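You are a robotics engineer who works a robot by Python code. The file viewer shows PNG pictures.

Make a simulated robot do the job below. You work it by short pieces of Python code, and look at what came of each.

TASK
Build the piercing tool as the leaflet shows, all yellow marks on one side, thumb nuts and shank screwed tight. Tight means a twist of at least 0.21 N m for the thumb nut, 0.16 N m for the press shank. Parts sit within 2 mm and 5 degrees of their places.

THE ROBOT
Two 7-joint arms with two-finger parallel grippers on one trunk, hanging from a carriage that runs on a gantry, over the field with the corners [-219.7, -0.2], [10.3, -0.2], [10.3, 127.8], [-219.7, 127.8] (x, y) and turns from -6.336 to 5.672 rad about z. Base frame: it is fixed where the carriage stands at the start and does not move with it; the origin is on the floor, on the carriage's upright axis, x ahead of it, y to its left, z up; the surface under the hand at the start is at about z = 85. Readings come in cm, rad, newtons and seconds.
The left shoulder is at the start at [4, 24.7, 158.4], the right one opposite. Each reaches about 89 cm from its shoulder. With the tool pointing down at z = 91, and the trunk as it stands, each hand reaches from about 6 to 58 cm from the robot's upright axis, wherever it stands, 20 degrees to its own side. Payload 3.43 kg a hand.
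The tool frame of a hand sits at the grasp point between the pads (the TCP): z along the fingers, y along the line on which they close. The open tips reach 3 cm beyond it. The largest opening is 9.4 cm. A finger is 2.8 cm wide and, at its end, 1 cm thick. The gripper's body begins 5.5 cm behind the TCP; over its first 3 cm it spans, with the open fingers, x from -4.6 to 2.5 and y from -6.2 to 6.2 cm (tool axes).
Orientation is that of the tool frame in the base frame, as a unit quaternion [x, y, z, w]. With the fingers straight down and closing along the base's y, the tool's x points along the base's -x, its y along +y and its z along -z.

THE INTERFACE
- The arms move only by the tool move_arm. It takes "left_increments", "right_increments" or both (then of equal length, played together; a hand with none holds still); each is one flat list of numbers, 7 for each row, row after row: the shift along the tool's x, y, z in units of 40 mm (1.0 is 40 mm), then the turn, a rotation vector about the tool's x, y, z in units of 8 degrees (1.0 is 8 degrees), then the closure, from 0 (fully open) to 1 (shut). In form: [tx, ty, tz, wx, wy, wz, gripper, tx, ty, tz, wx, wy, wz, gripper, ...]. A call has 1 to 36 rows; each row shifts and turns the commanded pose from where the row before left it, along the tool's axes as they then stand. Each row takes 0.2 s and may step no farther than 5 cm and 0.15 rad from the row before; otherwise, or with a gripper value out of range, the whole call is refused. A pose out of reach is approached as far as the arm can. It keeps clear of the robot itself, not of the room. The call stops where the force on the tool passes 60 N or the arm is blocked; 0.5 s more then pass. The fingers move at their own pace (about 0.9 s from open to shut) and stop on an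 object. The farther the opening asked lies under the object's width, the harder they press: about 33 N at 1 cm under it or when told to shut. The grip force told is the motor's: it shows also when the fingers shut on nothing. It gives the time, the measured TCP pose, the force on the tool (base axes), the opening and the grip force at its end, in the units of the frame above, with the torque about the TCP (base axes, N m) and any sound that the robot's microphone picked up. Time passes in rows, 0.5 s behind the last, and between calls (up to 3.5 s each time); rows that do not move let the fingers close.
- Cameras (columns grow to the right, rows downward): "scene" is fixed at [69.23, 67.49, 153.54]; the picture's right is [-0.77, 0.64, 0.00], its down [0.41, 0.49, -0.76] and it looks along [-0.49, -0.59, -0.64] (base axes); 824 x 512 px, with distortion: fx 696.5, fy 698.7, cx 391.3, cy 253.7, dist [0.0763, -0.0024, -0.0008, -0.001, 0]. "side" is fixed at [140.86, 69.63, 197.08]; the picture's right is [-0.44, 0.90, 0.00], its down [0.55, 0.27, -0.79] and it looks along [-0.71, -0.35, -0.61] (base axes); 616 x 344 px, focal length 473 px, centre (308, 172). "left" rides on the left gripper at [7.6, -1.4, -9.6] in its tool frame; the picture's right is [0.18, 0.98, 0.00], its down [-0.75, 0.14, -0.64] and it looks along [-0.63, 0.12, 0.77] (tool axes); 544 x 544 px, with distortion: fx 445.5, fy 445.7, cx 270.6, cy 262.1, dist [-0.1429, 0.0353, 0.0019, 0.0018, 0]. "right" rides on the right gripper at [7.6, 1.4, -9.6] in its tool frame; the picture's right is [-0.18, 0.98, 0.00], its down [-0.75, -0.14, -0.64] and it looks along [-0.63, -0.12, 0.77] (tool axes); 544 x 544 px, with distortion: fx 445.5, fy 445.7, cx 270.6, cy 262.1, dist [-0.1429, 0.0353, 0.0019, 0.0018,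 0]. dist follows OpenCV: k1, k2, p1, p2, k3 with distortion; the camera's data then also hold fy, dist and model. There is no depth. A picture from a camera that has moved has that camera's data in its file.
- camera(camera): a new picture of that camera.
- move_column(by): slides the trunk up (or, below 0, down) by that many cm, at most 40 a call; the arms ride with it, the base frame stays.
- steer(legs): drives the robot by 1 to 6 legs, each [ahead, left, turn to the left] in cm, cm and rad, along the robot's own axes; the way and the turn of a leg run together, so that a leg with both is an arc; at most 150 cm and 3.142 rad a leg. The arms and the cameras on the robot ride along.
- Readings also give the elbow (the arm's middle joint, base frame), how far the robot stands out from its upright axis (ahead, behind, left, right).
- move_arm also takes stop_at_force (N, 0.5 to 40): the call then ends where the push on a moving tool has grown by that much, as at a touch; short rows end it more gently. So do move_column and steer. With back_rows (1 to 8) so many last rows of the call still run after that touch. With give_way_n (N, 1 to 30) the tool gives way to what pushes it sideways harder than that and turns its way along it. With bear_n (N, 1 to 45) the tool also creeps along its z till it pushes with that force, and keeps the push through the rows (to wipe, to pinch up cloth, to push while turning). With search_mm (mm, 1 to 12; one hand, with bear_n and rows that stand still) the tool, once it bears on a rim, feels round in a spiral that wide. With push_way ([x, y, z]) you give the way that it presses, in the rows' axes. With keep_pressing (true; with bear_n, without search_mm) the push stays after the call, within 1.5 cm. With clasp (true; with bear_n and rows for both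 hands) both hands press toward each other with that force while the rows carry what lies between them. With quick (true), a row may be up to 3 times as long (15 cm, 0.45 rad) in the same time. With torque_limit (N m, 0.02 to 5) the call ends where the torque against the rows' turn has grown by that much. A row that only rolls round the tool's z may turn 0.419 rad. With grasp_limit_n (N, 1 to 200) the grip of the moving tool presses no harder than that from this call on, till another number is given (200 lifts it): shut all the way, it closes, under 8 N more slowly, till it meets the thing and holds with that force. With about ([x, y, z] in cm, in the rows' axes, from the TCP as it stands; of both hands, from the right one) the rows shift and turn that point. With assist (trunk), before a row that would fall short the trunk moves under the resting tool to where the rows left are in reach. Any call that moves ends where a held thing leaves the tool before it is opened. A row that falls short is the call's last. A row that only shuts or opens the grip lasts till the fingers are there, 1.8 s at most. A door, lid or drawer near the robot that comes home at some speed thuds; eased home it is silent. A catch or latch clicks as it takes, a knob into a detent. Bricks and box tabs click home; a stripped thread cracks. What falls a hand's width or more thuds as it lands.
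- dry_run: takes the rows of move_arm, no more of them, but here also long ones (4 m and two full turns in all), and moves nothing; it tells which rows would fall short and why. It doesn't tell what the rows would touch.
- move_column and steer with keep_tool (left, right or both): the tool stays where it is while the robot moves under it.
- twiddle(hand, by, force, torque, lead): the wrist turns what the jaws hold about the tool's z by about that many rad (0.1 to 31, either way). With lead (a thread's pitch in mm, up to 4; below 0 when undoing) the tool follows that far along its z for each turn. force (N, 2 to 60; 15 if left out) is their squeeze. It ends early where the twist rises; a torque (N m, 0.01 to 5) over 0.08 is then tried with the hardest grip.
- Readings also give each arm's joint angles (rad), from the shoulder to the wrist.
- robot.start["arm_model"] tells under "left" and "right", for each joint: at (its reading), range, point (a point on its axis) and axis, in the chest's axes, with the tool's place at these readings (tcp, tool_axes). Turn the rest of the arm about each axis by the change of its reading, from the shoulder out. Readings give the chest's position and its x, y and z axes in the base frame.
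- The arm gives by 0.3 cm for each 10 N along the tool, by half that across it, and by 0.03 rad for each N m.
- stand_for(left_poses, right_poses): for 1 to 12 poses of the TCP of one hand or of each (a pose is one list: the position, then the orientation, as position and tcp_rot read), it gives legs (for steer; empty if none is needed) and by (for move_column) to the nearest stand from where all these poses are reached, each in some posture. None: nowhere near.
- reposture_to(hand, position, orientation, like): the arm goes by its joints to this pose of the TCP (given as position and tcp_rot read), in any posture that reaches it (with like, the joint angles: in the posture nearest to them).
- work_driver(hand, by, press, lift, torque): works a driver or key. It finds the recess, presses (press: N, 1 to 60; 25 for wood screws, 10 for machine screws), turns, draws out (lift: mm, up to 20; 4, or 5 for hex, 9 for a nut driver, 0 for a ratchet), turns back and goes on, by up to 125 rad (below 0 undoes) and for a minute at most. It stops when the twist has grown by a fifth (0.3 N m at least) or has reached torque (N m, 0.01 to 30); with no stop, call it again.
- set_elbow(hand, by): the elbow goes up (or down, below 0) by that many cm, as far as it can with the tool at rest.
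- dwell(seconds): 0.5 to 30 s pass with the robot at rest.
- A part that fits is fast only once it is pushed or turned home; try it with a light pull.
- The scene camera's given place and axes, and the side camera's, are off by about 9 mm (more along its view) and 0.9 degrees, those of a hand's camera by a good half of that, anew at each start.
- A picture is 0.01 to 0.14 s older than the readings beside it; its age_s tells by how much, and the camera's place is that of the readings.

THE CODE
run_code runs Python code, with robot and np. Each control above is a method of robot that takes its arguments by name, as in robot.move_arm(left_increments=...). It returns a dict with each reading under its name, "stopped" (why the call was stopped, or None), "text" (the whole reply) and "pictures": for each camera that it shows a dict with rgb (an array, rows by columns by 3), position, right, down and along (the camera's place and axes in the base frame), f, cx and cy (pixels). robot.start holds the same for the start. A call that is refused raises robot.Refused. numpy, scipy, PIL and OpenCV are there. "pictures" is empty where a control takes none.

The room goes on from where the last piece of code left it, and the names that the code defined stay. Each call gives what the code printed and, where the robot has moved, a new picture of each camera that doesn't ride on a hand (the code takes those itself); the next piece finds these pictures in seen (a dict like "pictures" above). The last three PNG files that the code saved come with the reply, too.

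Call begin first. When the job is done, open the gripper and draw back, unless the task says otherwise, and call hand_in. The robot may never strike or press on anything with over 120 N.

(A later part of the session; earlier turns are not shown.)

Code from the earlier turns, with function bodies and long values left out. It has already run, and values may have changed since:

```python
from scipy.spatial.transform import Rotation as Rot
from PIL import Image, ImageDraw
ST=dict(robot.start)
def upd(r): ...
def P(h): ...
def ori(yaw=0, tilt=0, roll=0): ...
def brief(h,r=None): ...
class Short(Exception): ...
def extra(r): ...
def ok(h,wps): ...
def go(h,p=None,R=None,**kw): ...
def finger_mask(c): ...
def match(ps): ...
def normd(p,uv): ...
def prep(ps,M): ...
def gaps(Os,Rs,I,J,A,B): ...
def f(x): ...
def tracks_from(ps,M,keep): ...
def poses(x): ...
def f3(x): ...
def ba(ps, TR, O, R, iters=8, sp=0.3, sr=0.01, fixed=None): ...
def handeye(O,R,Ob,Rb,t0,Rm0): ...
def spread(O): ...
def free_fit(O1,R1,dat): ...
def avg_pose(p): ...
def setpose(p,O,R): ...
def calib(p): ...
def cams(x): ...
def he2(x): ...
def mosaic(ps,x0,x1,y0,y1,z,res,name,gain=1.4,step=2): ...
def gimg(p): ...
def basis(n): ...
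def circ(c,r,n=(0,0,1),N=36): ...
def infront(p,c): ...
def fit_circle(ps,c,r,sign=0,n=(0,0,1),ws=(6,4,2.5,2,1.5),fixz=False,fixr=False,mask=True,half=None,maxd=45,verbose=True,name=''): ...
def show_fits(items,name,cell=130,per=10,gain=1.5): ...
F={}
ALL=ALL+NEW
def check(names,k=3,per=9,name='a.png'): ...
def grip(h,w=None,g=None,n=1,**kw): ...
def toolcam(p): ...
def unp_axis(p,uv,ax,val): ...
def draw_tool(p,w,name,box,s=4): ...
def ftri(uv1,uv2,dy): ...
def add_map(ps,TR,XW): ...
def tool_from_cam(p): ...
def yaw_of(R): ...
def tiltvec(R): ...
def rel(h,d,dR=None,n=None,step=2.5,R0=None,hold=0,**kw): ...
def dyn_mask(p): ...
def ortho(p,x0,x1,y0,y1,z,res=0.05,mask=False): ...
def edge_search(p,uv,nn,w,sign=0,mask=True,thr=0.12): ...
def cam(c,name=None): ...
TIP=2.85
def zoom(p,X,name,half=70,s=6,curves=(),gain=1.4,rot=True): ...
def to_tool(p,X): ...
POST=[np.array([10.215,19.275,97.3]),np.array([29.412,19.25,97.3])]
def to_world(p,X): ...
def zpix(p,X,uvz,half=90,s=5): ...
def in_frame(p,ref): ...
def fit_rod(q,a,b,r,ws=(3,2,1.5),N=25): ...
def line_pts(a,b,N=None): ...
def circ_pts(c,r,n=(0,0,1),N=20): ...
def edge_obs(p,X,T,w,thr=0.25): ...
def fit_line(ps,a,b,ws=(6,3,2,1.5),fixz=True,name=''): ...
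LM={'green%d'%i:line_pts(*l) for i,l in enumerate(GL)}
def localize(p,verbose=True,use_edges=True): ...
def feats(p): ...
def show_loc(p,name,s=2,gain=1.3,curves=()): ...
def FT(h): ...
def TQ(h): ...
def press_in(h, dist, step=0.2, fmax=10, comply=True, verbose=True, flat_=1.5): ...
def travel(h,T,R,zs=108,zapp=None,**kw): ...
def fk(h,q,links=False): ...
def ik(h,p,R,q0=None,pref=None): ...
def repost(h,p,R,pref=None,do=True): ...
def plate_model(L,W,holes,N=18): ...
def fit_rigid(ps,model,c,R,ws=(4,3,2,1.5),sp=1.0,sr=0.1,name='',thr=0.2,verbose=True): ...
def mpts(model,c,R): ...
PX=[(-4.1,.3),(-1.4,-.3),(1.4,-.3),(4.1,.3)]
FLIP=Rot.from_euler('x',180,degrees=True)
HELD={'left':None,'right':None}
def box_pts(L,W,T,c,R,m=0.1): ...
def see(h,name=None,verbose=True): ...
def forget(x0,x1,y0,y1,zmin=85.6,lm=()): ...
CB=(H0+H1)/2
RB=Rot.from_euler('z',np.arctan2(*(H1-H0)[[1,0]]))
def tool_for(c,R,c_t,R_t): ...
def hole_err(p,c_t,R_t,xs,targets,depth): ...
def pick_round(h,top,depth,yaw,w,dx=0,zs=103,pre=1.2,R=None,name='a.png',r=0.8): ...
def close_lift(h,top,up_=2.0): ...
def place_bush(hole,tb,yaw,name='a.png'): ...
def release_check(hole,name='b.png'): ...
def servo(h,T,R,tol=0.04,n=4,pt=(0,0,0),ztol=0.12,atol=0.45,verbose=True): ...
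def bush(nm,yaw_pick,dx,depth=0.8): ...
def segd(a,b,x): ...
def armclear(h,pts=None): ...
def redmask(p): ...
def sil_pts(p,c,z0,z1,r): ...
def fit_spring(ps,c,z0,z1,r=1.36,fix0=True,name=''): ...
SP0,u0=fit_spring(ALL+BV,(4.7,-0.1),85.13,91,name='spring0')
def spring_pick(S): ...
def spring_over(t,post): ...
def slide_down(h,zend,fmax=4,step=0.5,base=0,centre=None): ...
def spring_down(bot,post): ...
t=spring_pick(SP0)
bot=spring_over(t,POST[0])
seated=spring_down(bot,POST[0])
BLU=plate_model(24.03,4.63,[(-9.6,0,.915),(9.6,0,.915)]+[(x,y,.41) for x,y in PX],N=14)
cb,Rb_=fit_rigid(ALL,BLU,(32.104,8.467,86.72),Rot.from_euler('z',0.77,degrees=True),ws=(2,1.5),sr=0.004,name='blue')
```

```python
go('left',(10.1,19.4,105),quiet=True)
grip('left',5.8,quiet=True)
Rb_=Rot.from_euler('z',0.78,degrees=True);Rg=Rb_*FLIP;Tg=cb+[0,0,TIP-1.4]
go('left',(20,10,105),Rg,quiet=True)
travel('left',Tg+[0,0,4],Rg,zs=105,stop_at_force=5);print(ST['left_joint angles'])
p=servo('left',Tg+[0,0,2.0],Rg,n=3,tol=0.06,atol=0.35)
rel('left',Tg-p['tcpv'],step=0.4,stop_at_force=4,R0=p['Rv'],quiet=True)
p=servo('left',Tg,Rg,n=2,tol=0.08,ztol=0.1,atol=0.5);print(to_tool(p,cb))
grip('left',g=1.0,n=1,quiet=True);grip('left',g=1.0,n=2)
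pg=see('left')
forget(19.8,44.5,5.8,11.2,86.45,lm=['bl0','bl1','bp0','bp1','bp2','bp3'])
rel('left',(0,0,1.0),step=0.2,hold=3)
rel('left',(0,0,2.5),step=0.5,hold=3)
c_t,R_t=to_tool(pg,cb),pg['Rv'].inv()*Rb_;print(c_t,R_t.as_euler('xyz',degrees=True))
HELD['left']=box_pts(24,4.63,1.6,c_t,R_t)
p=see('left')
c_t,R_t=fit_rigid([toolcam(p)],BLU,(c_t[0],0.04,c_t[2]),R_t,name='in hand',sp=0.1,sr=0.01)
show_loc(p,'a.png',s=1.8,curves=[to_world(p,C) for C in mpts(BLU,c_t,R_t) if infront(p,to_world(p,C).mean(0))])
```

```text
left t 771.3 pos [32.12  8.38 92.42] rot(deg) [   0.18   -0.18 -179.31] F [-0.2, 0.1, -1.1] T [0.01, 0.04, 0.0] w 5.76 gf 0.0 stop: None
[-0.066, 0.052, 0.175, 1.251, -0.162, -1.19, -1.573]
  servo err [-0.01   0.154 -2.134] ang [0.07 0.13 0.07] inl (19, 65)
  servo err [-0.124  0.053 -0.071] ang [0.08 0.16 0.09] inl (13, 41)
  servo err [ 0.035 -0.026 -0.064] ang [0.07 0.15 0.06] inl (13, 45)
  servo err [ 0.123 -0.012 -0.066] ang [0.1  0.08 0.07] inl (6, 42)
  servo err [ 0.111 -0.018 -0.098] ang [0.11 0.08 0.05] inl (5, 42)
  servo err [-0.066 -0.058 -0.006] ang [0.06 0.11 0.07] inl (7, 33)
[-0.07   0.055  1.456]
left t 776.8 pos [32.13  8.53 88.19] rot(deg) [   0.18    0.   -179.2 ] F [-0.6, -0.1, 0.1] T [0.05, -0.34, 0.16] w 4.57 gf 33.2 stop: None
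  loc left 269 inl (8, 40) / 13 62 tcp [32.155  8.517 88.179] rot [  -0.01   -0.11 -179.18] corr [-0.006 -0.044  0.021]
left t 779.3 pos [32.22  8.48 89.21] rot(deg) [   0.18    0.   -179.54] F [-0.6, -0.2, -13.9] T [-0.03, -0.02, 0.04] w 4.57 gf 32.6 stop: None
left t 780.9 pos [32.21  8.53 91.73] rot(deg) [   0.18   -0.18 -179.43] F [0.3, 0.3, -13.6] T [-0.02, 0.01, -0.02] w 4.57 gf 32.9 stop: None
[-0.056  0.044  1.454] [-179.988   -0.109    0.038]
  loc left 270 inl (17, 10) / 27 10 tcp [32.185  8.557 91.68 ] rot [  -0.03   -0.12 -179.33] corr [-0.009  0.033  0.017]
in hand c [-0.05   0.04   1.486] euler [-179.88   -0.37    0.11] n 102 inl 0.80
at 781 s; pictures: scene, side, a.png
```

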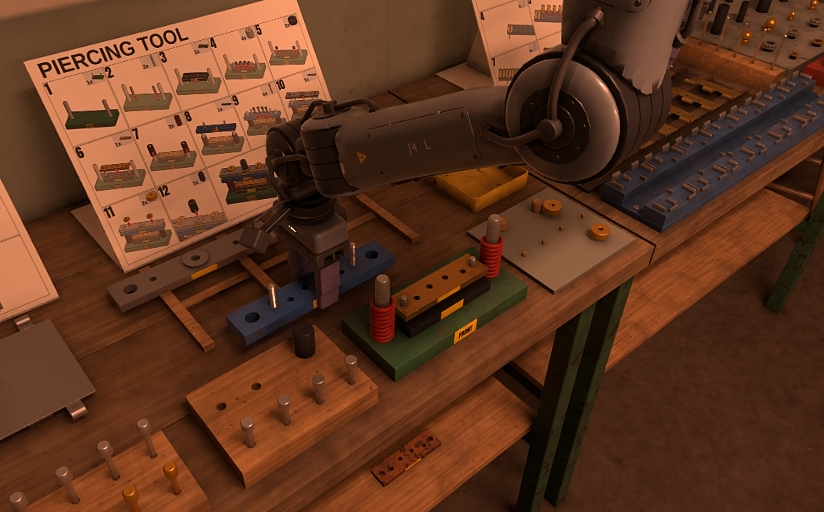

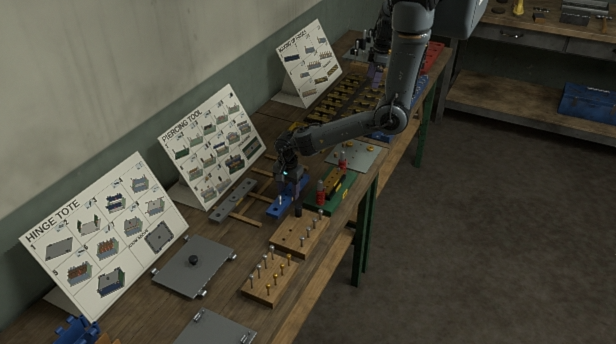

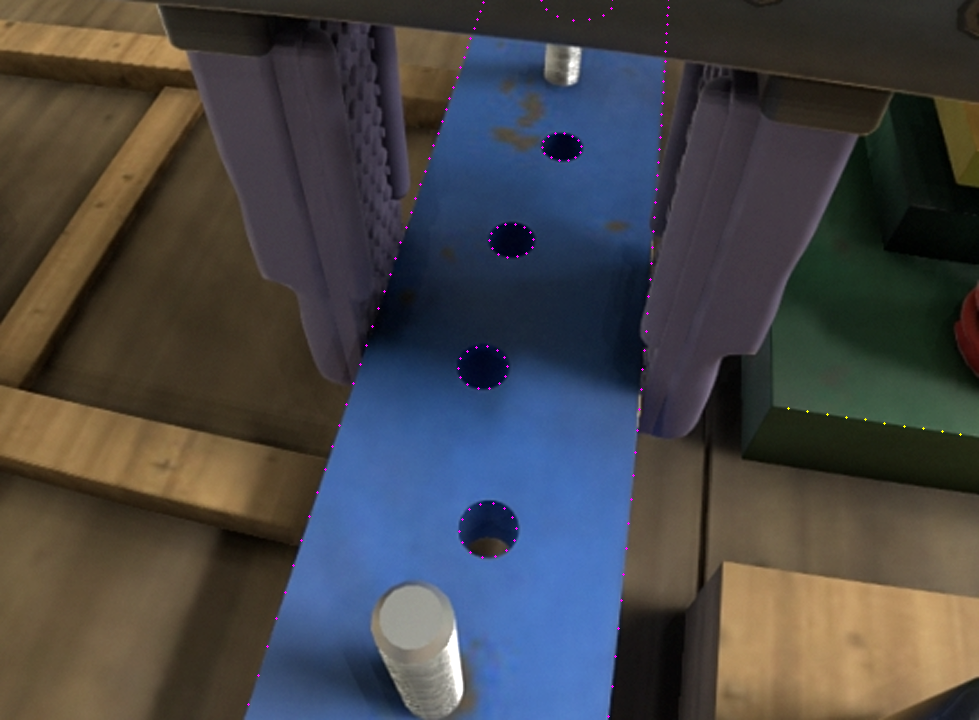

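```python
go('left',(32,8.5,105.5),step=1.5,quiet=True)
CP=(POST[0]+POST[1])/2
T,R=tool_for(CP+[0,0,1.6+0.6],RB,c_t,R_t)
go('left',(T[0],T[1],105.5),R,step=1.5,quiet=True)
go('right',(-14,26,104),ori(-20,25),quiet=True);go('right',(-4,27,101),ori(-20,45))
p=see('left');c_t,R_t=fit_rigid([toolcam(p)],BLU,c_t,R_t,name='in hand',sp=0.1,sr=0.01)
T,R=tool_for(CP+[0,0,1.6+0.6],RB,c_t,R_t)
go('left',T+[0,0,1.0],R,step=1.0,stop_at_force=5,quiet=True)
p=servo('left',T,R,n=4,atol=0.3);hole_err(p,c_t,R_t,(-9.6,9.6),POST,1.6)
pr=see('right')
cw,Rw=to_world(p,c_t),p['Rv']*R_t
cw2,Rw2=fit_rigid([pr,p],BLU,cw,Rw,name='two cameras',sp=0.1,sr=0.01);print(cw,Rw.as_euler('xyz',degrees=True))
zoom(pr,POST[0]+[1,0,1],'a.png',half=110,s=4,curves=[C for C in mpts(BLU,cw,Rw)]+[circ(POST[0],0.68,N=20),circ(POST[0]-[0,0,0.7],0.89,N=20)])
```

```text
right t 790.3 pos [ -3.84  26.98 100.84] rot(deg) [ -7.92 -44.66 -18.67] F [1.3, 0.0, -0.2] T [0.0, -0.02, 0.0] w 9.38 gf 0.1 stop: None
  loc left 271 inl (12, 32) / 21 38 tcp [ 20.091  19.255 105.649] rot [  -0.03   -0.14 -179.37] corr [ 0.028 -0.033 -0.04 ]
in hand c [-0.111  0.048  1.529] euler [-179.76   -0.18    0.14] n 101 inl 0.81
  servo err [ 0.049  0.056 -0.809] ang [ 0.01  0.31 -0.13] inl (3, 16)
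  servo err [ 0.044 -0.073  0.042] ang [-0.15  0.15 -0.02] inl (7, 17)
  servo err [0.094 0.003 0.034] ang [-0.1   0.27 -0.05] inl (7, 17)
  servo err [-0.059  0.049 -0.023] ang [-0.16  0.2  -0.03] inl (4, 15)
  servo err [-0.038  0.031  0.043] ang [-0.12  0.22 -0.05] inl (4, 15)
   hole-target [ 0.048 -0.033  0.52 ]
   hole-target [ 0.051 -0.015  0.593]
  loc right 277 inl (13, 308) / 60 368 tcp [ -3.805  26.927 100.878] rot [-15.2  -42.44 -19.66] corr [ 0.065 -0.028  0.033]
two cameras c [19.918 19.258 99.546] euler [ 0.16 -0.51  0.1 ] n 279 inl 0.72
[19.857 19.235 99.456] [ 0.119 -0.218 -0.021]
at 795 s; pictures: scene, side, a.png
```

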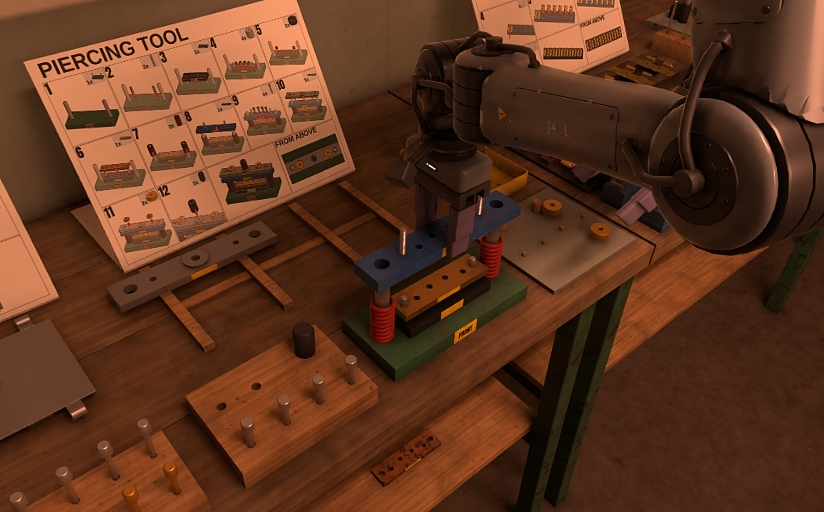

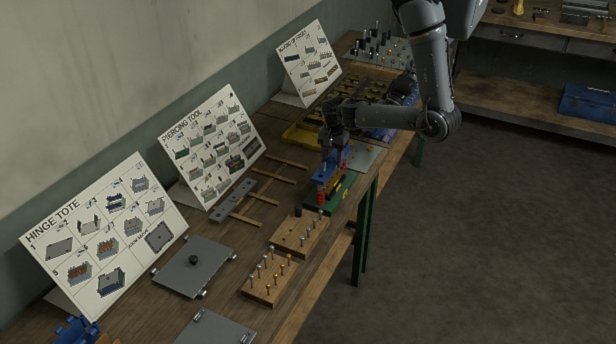

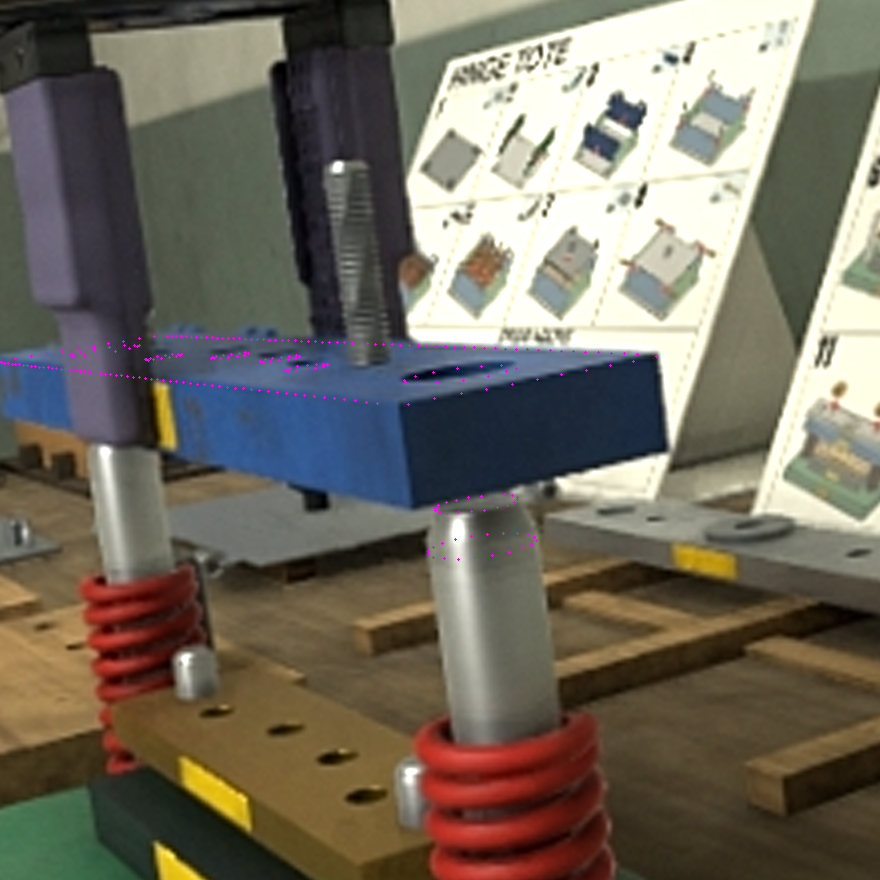

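```python
rel('left',(-0.06,0,-0.2),quiet=True)
okk=press_in('left',1.6,step=0.2,fmax=-8)
if okk: okk=press_in('left',2.1,step=0.35,fmax=-8)
p=see('left');print(to_world(p,c_t))
```

```text
down 0.20 [ 19.95  19.37 100.71] F [ -0.3   0.6 -13.4] T [-0.06 -0.01 -0.03]
   down 0.40 [ 19.93  19.24 100.44] F [ -0.6   0.7 -13.2] T [ 0.   -0.01  0.  ]
   down 0.60 [ 19.9   19.36 100.26] F [  0.8  -0.7 -13.9] T [ 0.   -0.03 -0.02]
   down 0.80 [ 19.96  19.26 100.13] F [  0.1  -0.3 -13.8] T [0.   0.03 0.01]
   down 1.00 [19.85 19.41 99.74] F [ -1.1  -0.4 -13. ] T [-0.01  0.04 -0.02]
   down 1.20 [19.85 19.32 99.59] F [ -0.7  -0.8 -13.6] T [ 0.04 -0.03 -0.06]
   down 1.40 [19.81 19.3  99.36] F [ -1.5   0.8 -13.7] T [0.01 0.01 0.02]
   down 1.60 [19.83 19.23 99.23] F [ -1.9   1.2 -14.2] T [0.01 0.05 0.02]
   down 0.35 [19.86 19.21 98.93] F [ -2.2   0.3 -12.2] T [0.   0.06 0.01]
   down 0.70 [19.85 19.3  98.49] F [  0.1  -1.1 -12.9] T [-0.01 -0.02 -0.02]
   down 1.05 [19.95 19.33 98.18] F [ -0.1  -0.7 -13.7] T [-0.01 -0.02  0.  ]
   down 1.40 [19.78 19.23 97.87] F [ -0.4  -0.6 -14.6] T [-0.01 -0.05 -0.02]
   down 1.75 [19.88 19.31 97.5 ] F [ -0.9  -0.9 -13.3] T [ 0.02  0.02 -0.07]
   down 2.10 [19.88 19.27 97.16] F [ -0.4  -0.5 -13.3] T [ 0.02  0.03 -0.01]
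  loc left 278 inl (2, 46) / 4 49 tcp [19.897 19.328 97.131] rot [  -0.13   -0.33 -179.84] corr [ 0.003  0.025 -0.016]
[19.795 19.276 95.601]
at 808 s; pictures: scene, side
```

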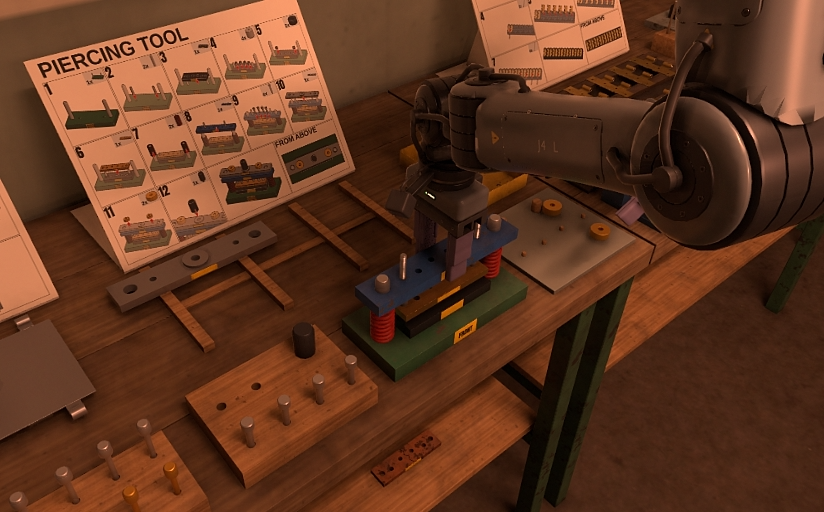

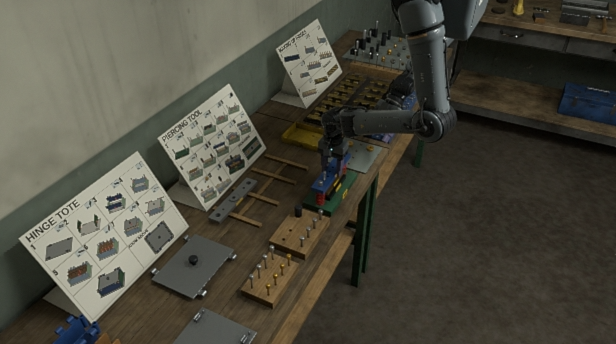

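```python
press_in('left',1.5,step=0.15,fmax=-2)
p=see('left');print(to_world(p,c_t))
if FT('left')[2]>-2.5:
    grip('left',5.8,n=2);HELD['left']=None
    rel('left',(0,0,3),step=0.8,stop_at_force=5,quiet=True);pa=see('left')
    pr=see('right')
    go('left',(20,19.3,107),quiet=True,step=2);grip('left',9.4,quiet=True);pb=see('left')
    go('left',(20,19,106),ori(-100),quiet=True);pc=see('left')
    cb2,Rb2=fit_rigid([pa,pb,pc,pr],BLU,(19.81,19.26,95.2),RB,ws=(4,3,2,1.5),name='blue placed')
    zoom(pr,CB+[-4,0,5],'a.png',half=130,s=3.5,curves=mpts(BLU,cb2,Rb2))
```

```text
down 0.15 [19.9  19.29 97.03] F [ -0.5   0.6 -14.1] T [ 0.   -0.04  0.03]
   down 0.30 [19.79 19.32 96.99] F [  0.7  -0.9 -12.9] T [ 0.    0.   -0.01]
   down 0.45 [19.94 19.2  96.8 ] F [  0.4  -0.2 -12.1] T [0.01 0.13 0.  ]
   down 0.60 [19.95 19.18 96.77] F [-2.   1.  -5.6] T [ 0.09 -0.33  0.08]
   down 0.75 [19.95 19.18 96.77] F [-1.9  1.6 -2.5] T [ 0.07 -0.27  0.08]
   down 0.90 [19.94 19.18 96.77] F [-1.5  2.2  3.6] T [ 0.08 -0.45  0.08]
  loc left 279 inl (0, 45) / 3 50 tcp [19.935 19.278 96.699] rot [   0.06   -0.32 -179.92] corr [-0.016  0.019 -0.02 ]
[19.832 19.232 95.169]
left t 816.0 pos [19.77 19.38 96.74] rot(deg) [   0.54    0.   -180.  ] F [0.3, -0.6, -0.8] T [0.0, 0.04, -0.02] w 5.78 gf 0.0 stop: None
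  loc left 280 inl (2, 87) / 9 117 tcp [19.924 19.482 99.263] rot [  -0.1    -0.41 -179.96] corr [0.043 0.048 0.023]
  loc right 281 inl (14, 265) / 48 345 tcp [ -3.79   26.889 100.887] rot [-15.2  -42.47 -19.66] corr [ 0.05  -0.036  0.044]
  loc left 282 inl (27, 160) / 53 188 tcp [ 20.057  19.228 106.889] rot [  -0.11   -0.35 -179.92] corr [-0.009  0.006  0.02 ]
  loc left 283 inl (23, 102) / 51 137 tcp [ 19.793  19.073 106.083] rot [  -0.36   -0.   -100.06] corr [-0.017  0.036  0.003]
blue placed c [19.859 19.32  95.223] euler [-0.41 -0.    0.06] n 689 inl 0.73
at 822 s; pictures: scene, side, a.png
```

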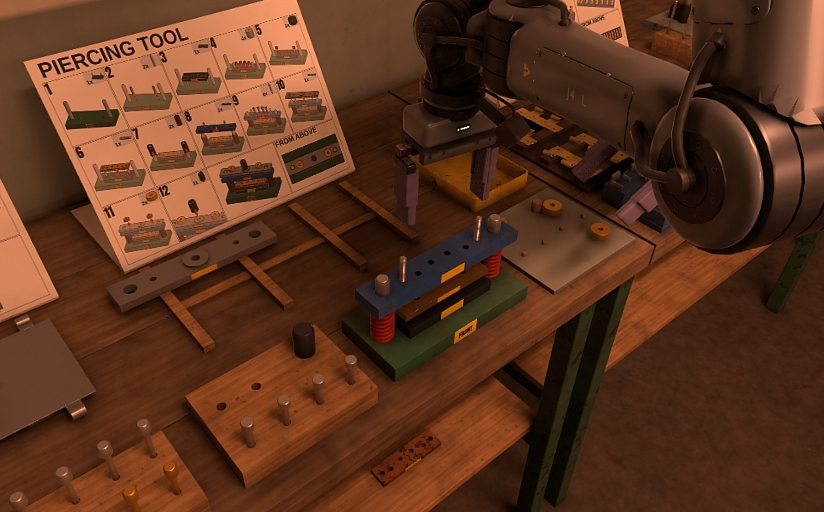

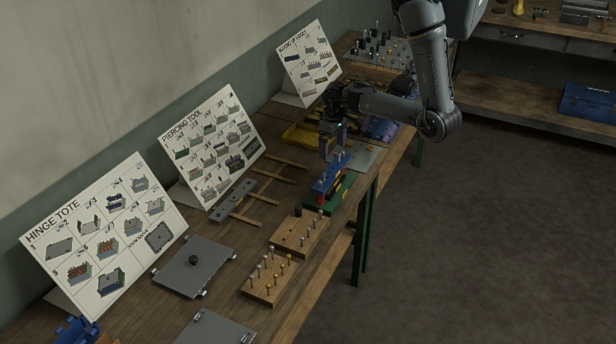

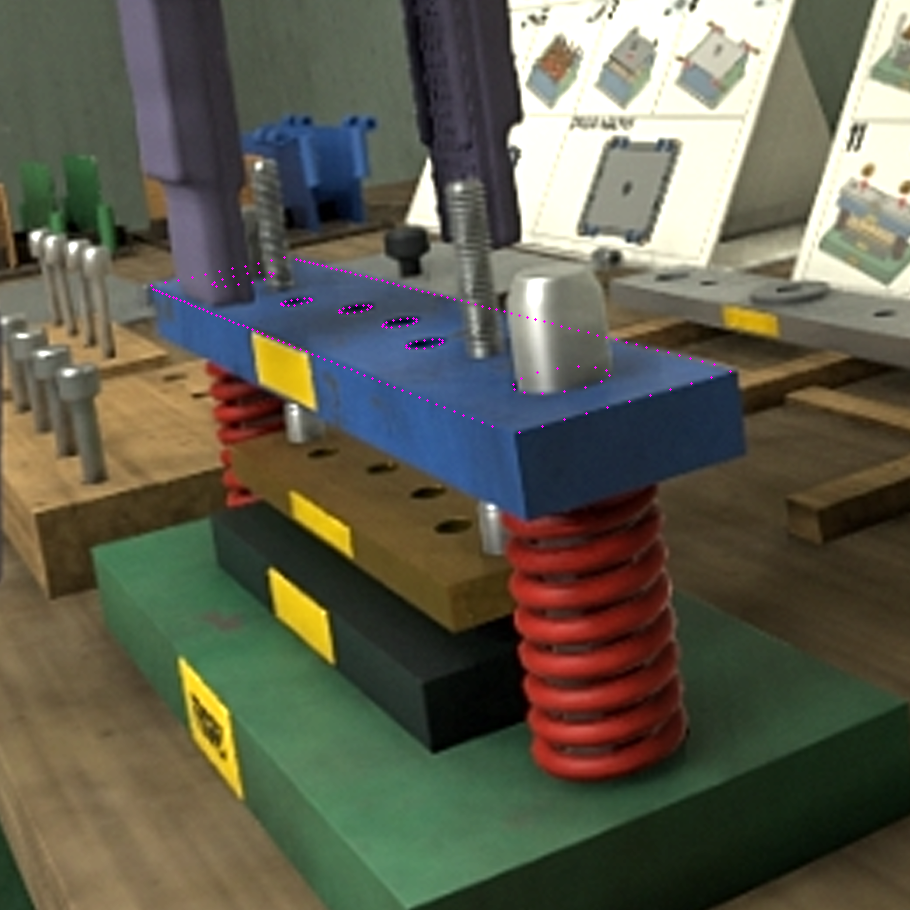

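```python
for k in [k for k in LM if k.startswith('str_') or k.startswith('die_')]: LM.pop(k)
BH=[]
for i,(x,y) in enumerate(PX):
    f_=fit_circle([pa,pb,pc],cb2+Rb2.apply([x,y,0]),0.41,1,ws=(3,2,1.5),name='blue hole %d'%i);BH.append(f_['c'].copy());BH[-1][2]=95.22
for k in('e0','e1','e2','e3'): LM['blu_'+k]=(cb2+Rb2.apply(BLU[k][0]),Rb2.apply(BLU[k][1]))
for i in range(4): LM['bh%d'%i]=circ_pts(BH[i],0.415,N=14)
go('left',(24,20,108),ori(-180),quiet=True)
def punch_pick(nm):
    top=F[nm]['c'].copy();top[2]=92.05
    p=pick_round('left',top,0.72,-180,2.6,zs=106)
    f_=fit_circle([p],top,0.62,0,ws=(3,2,1.5),fixz=True,name='head',mask=False)
    a=zoom(p,top,None,half=50,s=4,curves=[circ(top,0.62,N=20),circ(top-[0,0,.8],0.7,N=20),circ((top[0],top[1],88.1),0.4,N=20)])
    pg,t=close_lift('left',top,1.0)
    rel('left',(0,0,4.0),step=0.6,stop_at_force=6,quiet=True)
    p=see('left',verbose=False);q=toolcam(p);t=np.array([t[0],0.04,t[2]])
    b=zoom(q,t+[0,0,3],None,half=66.7,s=3,curves=[circ(t,0.62,N=20),circ(t+[0,0,.8],0.7,N=20),circ(t+[0,0,5.5],0.38,N=20)])
    Image.fromarray(np.hstack([a,b[:400,:400]])).save('c.png')
    return t
t=punch_pick('pu0')
go('left',(37.3,23.2,111),quiet=True,step=2)
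go('left',(14,27,109.5),ori(-110),quiet=True)
pl=see('left');pr=see('right')
zoom(pr,to_world(pl,t+[0,0,3]),'a.png',half=80,s=5,curves=[to_world(pl,np.array([[x+t[0],0.04,t[2]+z] for z in np.arange(0,7.1,0.5)])) for x in(-0.4,0.4)],gain=1.5)
```

```text
blue hole 0 c [15.752 19.625 95.226] dia 0.829 views 3 med 0.013
blue hole 1 c [18.451 19.02  95.202] dia 0.841 views 3 med 0.012
blue hole 2 c [21.251 19.013 95.18 ] dia 0.848 views 3 med 0.011
blue hole 3 c [23.961 19.615 95.174] dia 0.852 views 3 med 0.013
   dry: left hand would fall short: row 1, 2 (row 1: the arm would meet the robot's body; short by 4.3 cm and 0.0 rad; another posture of the arm reaches the last pose; with assist the robot looks for a place from which the rows are in reach)
Traceback (most recent call last):
  File "code88", line 11, in punch_pick
    p=pick_round('left',top,0.72,-180,2.6,zs=106)
  File "code51", line 6, in pick_round
    travel(h,T+[0,0,depth+pre+1],R,zs=zs,stop_at_force=6)
    ~~~~~~^^^^^^^^^^^^^^^^^^^^^^^^^^^^^^^^^^^^^^^^^^^^^^^
  File "code34", line 6, in travel
    if T[2]<zs-0.3: go(h,T,R,quiet=True,step=1.5,**kw)
                    ~~^^^^^^^^^^^^^^^^^^^^^^^^^^^^^^^^
  File "code9", line 15, in go
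    if not ok(h,[(p,R)]): raise Short()
                          ^^^^^^^^^^^^^
Short
at 830 s; pictures: scene, side
```

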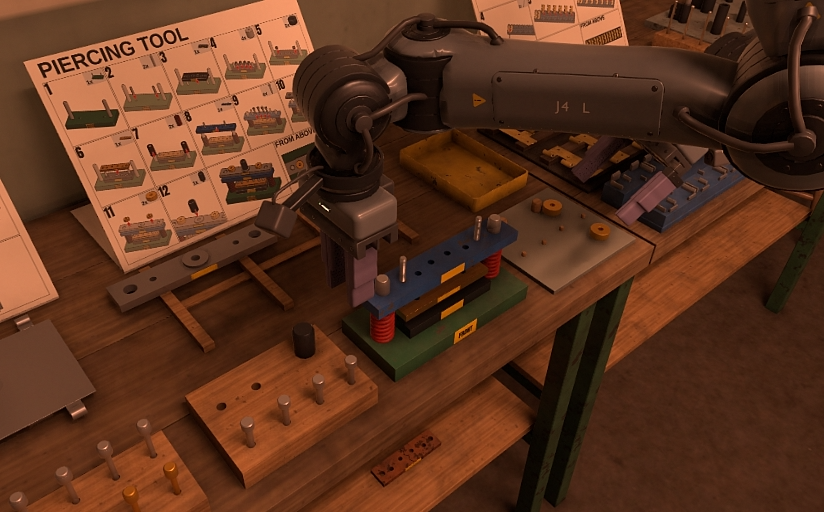

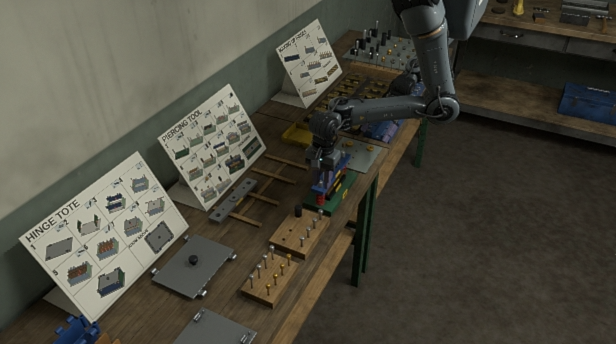

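```python
print(ST['left_joint angles'],ST['left_elbow'],ST['chest position'])
r=upd(robot.steer(legs=[[-2,8,0]],keep_tool='both'));extra(r);print(ST['robot x, y, heading'],P('left'),P('right'),ST['left_joint angles'],ST['left_elbow'])
print(ok('left',[((37.3,23.2,94),ori(-180))]))
```

```text
[-0.398, -0.222, 0.372, 1.981, 0.88, -1.511, -2.871] [18.51, 51.41, 129.46] [0.17, 45.26, 161.37]
[8.27, 47.48, -1.577] [ 37.29  23.53 105.79] [ -3.75  26.95 100.88] [-0.463, -0.066, -0.019, 1.995, 1.068, -1.494, -2.642] [30.76, 55.17, 129.61]
True
at 832 s; pictures: scene, side
```

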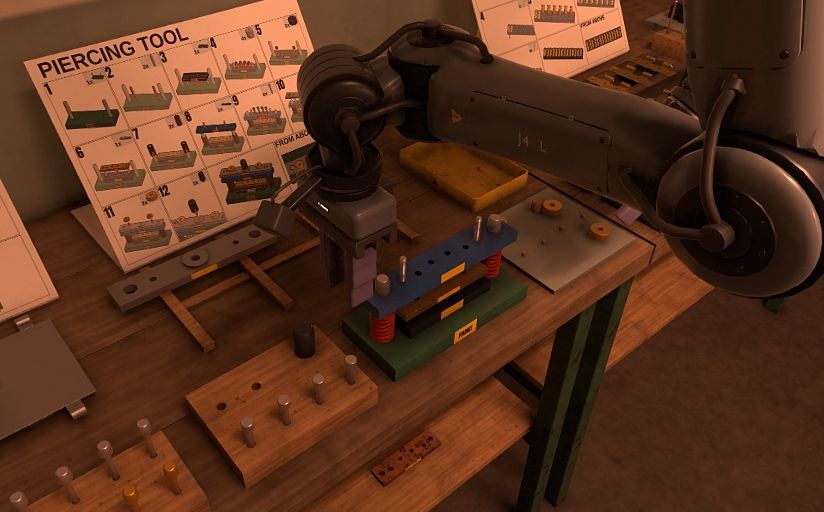

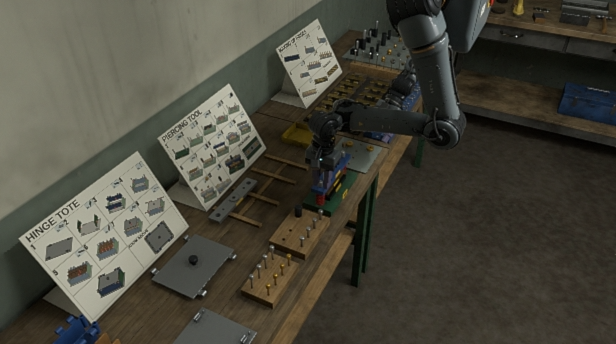

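```python
t=punch_pick('pu0')
go('left',(37.3,23.2,110.5),quiet=True,step=2)
go('left',(16,26,109.5),ori(-110),quiet=True);print(ST['left_joint angles'])
pl=see('left');pr=see('right')
zoom(pr,to_world(pl,t+[0,0,3]),'a.png',half=80,s=5,curves=[to_world(pl,np.array([[x+t[0],0.04,t[2]+z] for z in np.arange(0,7.1,0.5)])) for x in(-0.4,0.4)],gain=1.5)
```

```text
left t 838.1 pos [37.37 23.17 97.  ] rot(deg) [  0.18  -0.18 180.  ] F [0.6, 0.7, 0.7] T [0.01, 0.01, -0.01] w 2.62 gf 0.0 stop: None
  above: err [ 0.083  0.015 -0.146] (19, 19)
  down: err [-0.024 -0.027  0.025] (11, 17) F [0.5 0.1 0.5]
head c [37.24  23.257 92.05 ] dia 1.290 views 1 med 0.012
left t 841.9 pos [37.37 23.3  94.12] rot(deg) [   0.      0.18 -179.89] F [1.6, 0.2, 0.3] T [0.02, 0.02, 0.03] w 1.26 gf 32.8 stop: None
  part in tool at grasp [-0.025  0.005  2.099]
left t 843.0 pos [37.32 23.2  95.13] rot(deg) [   0.      0.18 -179.89] F [-0.6, 0.1, -1.2] T [0.0, 0.02, 0.0] w 1.26 gf 33.0 stop: None
[-0.25, 0.374, -0.888, 2.077, 0.389, -1.644, 0.204]
  loc left 291 inl (52, 266) / 88 310 tcp [ 15.965  25.897 109.424] rot [   0.03   -0.41 -110.34] corr [-0.004 -0.038 -0.094]
  loc right 292 inl (14, 290) / 38 379 tcp [ -3.662  26.85  100.881] rot [-15.18 -42.46 -19.51] corr [ 0.105 -0.061  0.015]
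at 849 s; pictures: scene, side, c.png, a.png
```

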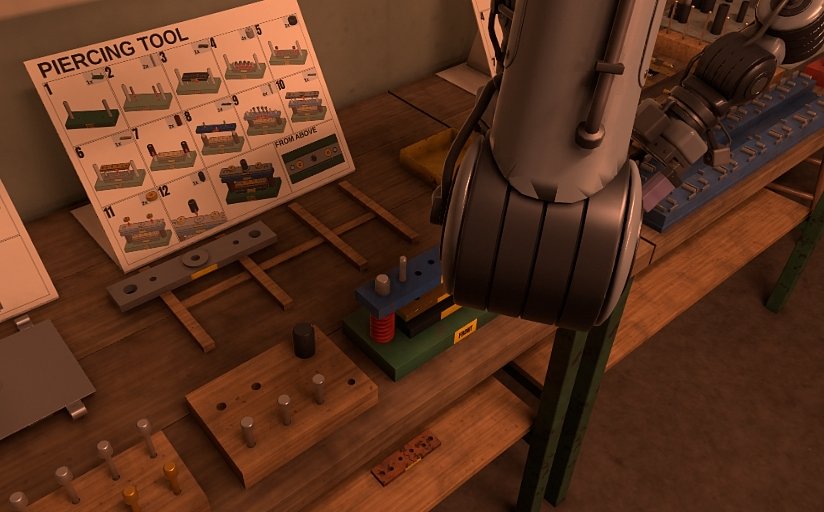

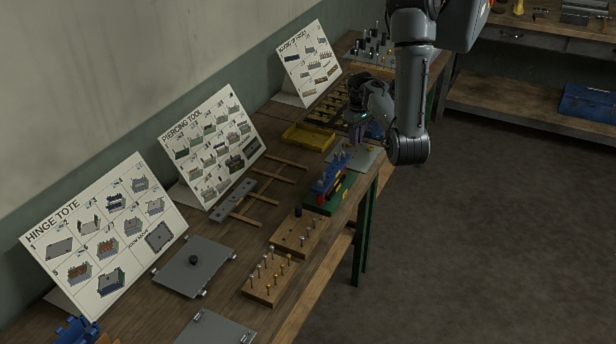

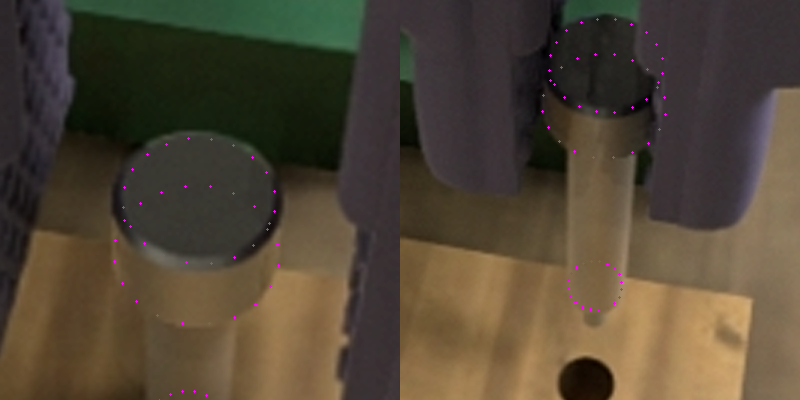

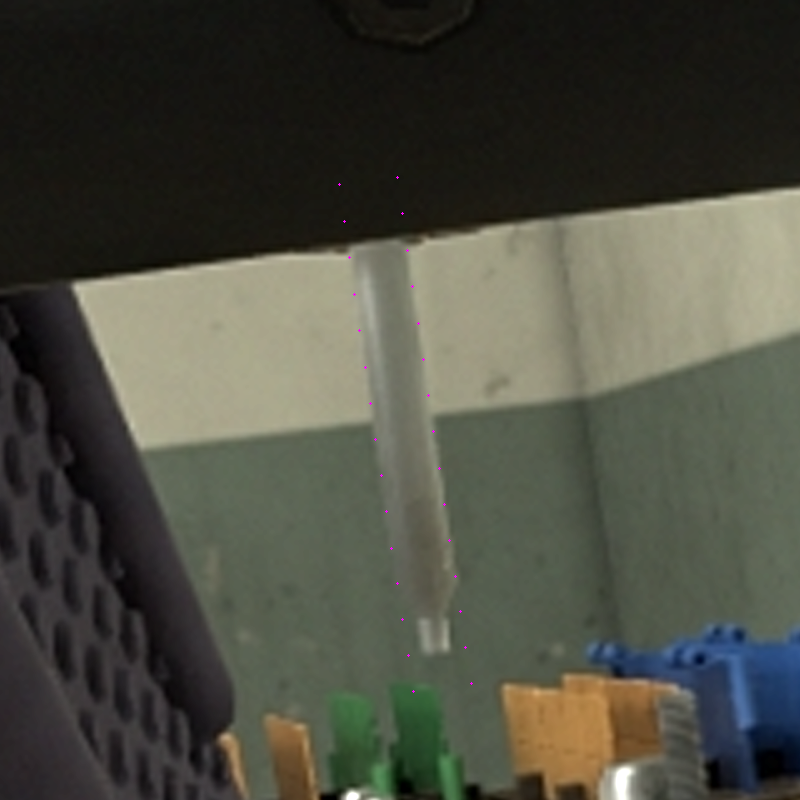

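```python
def punch_place(i,t,yaw=-180):
    R=ori(yaw);tp=t+[0,0,6.5];Hc=BH[i].copy();Hc[1]-=0.015
    travel('left',Hc+[0,0,2.2]-R.apply(tp),R,zs=110.5,stop_at_force=3)
    p=servo('left',Hc+[0,0,0.45],R,pt=tp,n=4,atol=0.4)
    a=zoom(p,Hc,None,half=40,s=5,curves=[circ(BH[i],0.42,N=20),to_world(p,circ(tp,0.19,N=10))],gain=1.5)
    LM.pop('bh%d'%i,None)
    okk=press_in('left',1.6,step=0.27,fmax=3,verbose=False,flat_=1.8);brief('left')
    p=see('left',verbose=False);print('  tip',to_world(p,tp)-Hc)
    b=zoom(p,Hc,None,half=40,s=5,curves=[circ(BH[i],0.42,N=20)],gain=1.5)
    Image.fromarray(np.hstack([a,b])).save('a.png')
    if not okk: return False
    rem=to_world(p,t)[2]-(95.22+0.8+0.12)
    okk=press_in('left',rem,step=0.35,fmax=3.5,verbose=False,flat_=1.8);brief('left')
    p=see('left',verbose=False);gap=to_world(p,t)[2]-96.02;print('  head gap',gap)
    return gap<0.4
def punch_release(i):
    grip('left',2.4,n=2,quiet=True);rel('left',(0,0,2.2),step=0.7,stop_at_force=4,quiet=True)
    p=see('left',verbose=False);top=BH[i]+[0,0,0.8]
    zoom(p,top,'b.png',half=45,s=4,curves=[circ(top,0.62,N=20),circ(BH[i],0.7,N=20)],gain=1.5)
go('left',(16,24,110.5),ori(-150),quiet=True)
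if punch_place(0,t): punch_release(0)
```

```text
left t 854.5 pos [ 15.86  19.62 105.95] rot(deg) [   0.18   -0.18 -180.  ] F [-0.7, -0.3, -1.2] T [0.0, -0.04, -0.01] w 1.26 gf 33.4 stop: None
  servo err [-0.115  0.032 -1.729] ang [ 0.21 -0.03 -0.05] inl (26, 154)
  servo err [-0.031  0.001 -0.067] ang [ 0.28  0.01 -0.01] inl (17, 141)
left t 860.5 pos [ 15.71  19.61 102.63] rot(deg) [   0.18   -0.18 -180.  ] F [-0.7, 0.4, 0.5] T [-0.04, 0.04, 0.02] w 1.26 gf 32.9 stop: None
  tip [ 0.011  0.016 -1.111]
left t 872.2 pos [15.74 19.61 98.31] rot(deg) [   0.18   -0.18 -180.  ] F [-0.7, -0.2, -0.6] T [-0.03, 0.03, -0.03] w 1.26 gf 32.9 stop: None
  head gap 0.14016867806908806
at 874 s; pictures: scene, side, a.png, b.png
```

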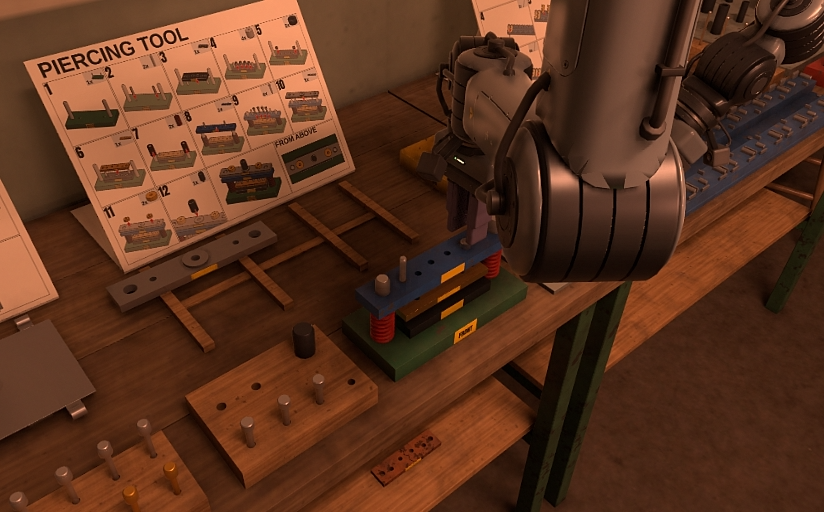

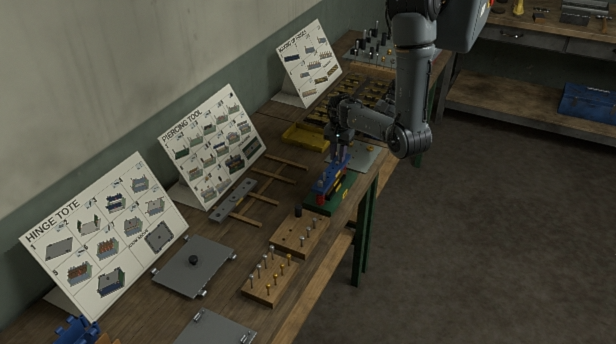

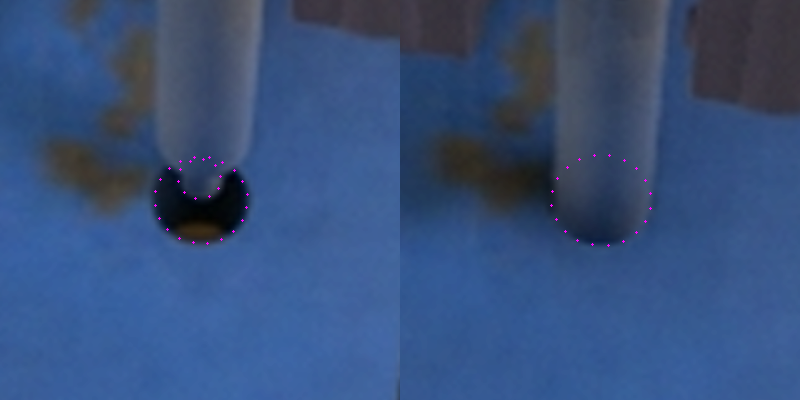

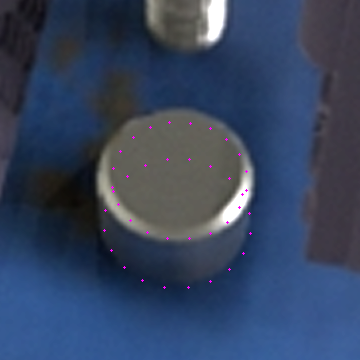

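```python
pr=see('right');p=see('left')
top=BH[0]+[0,0,0.8]
a=zoom(pr,top,None,half=35,s=7,curves=[circ(top,0.62,N=20),circ(BH[0],0.7,N=20)],gain=1.5)
b=zoom(p,top,None,half=35,s=7,curves=[circ(top,0.62,N=20),circ(BH[0],0.7,N=20)],gain=1.5)
Image.fromarray(np.hstack([a,b])).save('a.png');show_loc(p,'b.png',s=1.5)
```

```text
loc right 298 inl (11, 259) / 32 336 tcp [ -3.677  26.84  100.891] rot [-15.16 -42.47 -19.52] corr [ 0.11  -0.057  0.025]
  loc left 299 inl (9, 113) / 13 125 tcp [ 15.85   19.635 100.413] rot [  -0.29   -0.03 -179.97] corr [-0.02   0.018  0.026]
at 874 s; pictures: a.png, b.png
```

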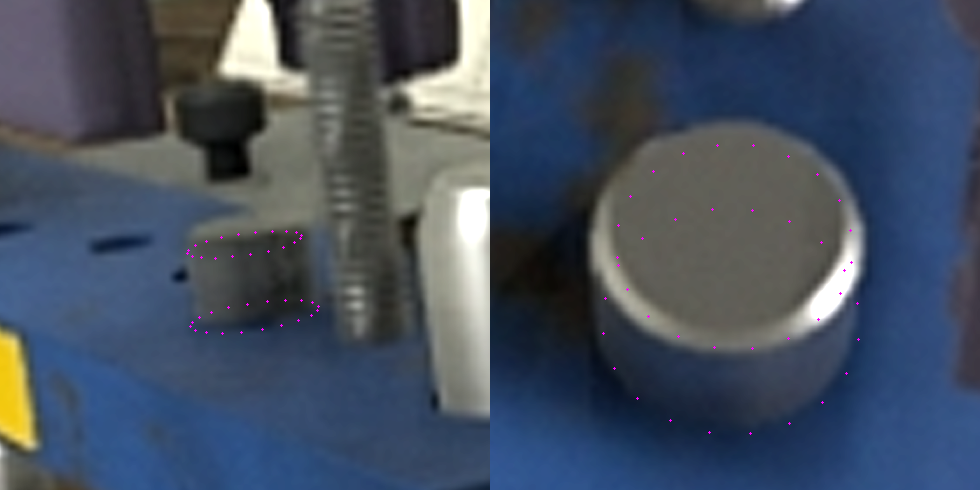

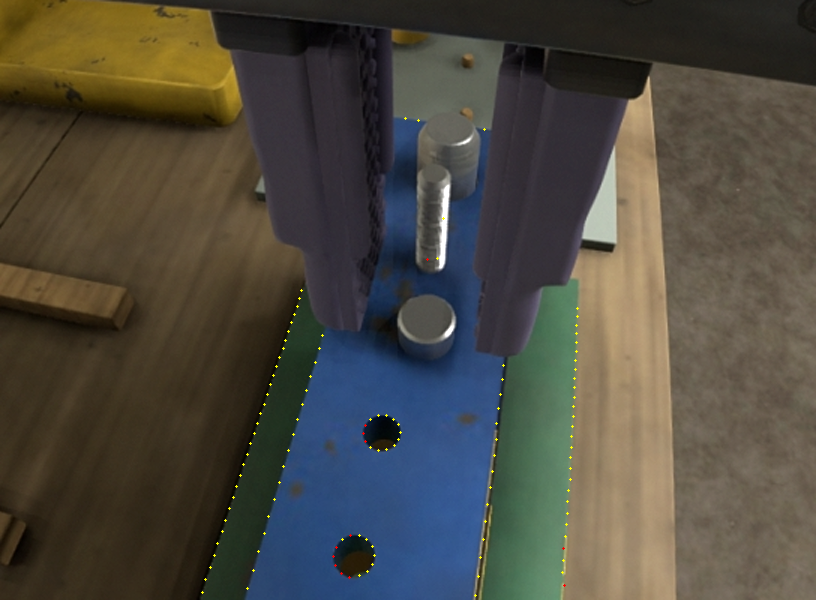

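```python
grip('left',0.15,n=2,quiet=True)
rel('left',(0.2,0,-1.0),step=0.4,quiet=True)
rel('left',(0,0,-0.9),step=0.1,stop_at_force=5,hold=0)
p=see('left');print('tip z',p['tcpv'][2]-TIP)
rel('left',(0,0,1.6),step=0.6,quiet=True);grip('left',2.6,quiet=True)
pr2=see('right')
a=zoom(pr,top,None,half=35,s=7,curves=[circ(top,0.62,N=20),circ(BH[0],0.7,N=20)],gain=1.8)
b=zoom(pr2,top,None,half=35,s=7,curves=[circ(top,0.62,N=20),circ(BH[0],0.7,N=20)],gain=1.8)
Image.fromarray(np.hstack([a,b])).save('a.png')
```

```text
>> stopped in row 6 (left hand): the force on the tool changed by as much as was asked; the commanded pose now lies on the row's line, as far along as the tool got
left t 878.0 pos [15.98 19.66 99.11] rot(deg) [ -0.     0.36 180.  ] F [0.7, -0.1, 0.3] T [0.0, 0.01, -0.02] w 0.0 gf 25.5 stop: stopped in row 6 (left hand): the force on the tool changed by as much as was asked; the commanded pose now lies on the row's line, as far along as the tool got
  loc left 300 inl (6, 133) / 9 152 tcp [16.021 19.645 99.098] rot [  -0.28   -0.02 -179.94] corr [ 0.042 -0.003 -0.042]
tip z 96.24849076454626
  loc right 301 inl (7, 259) / 28 340 tcp [ -3.675  26.84  100.89 ] rot [-15.17 -42.46 -19.53] corr [ 0.112 -0.062  0.019]
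at 880 s; pictures: scene, side, a.png
```

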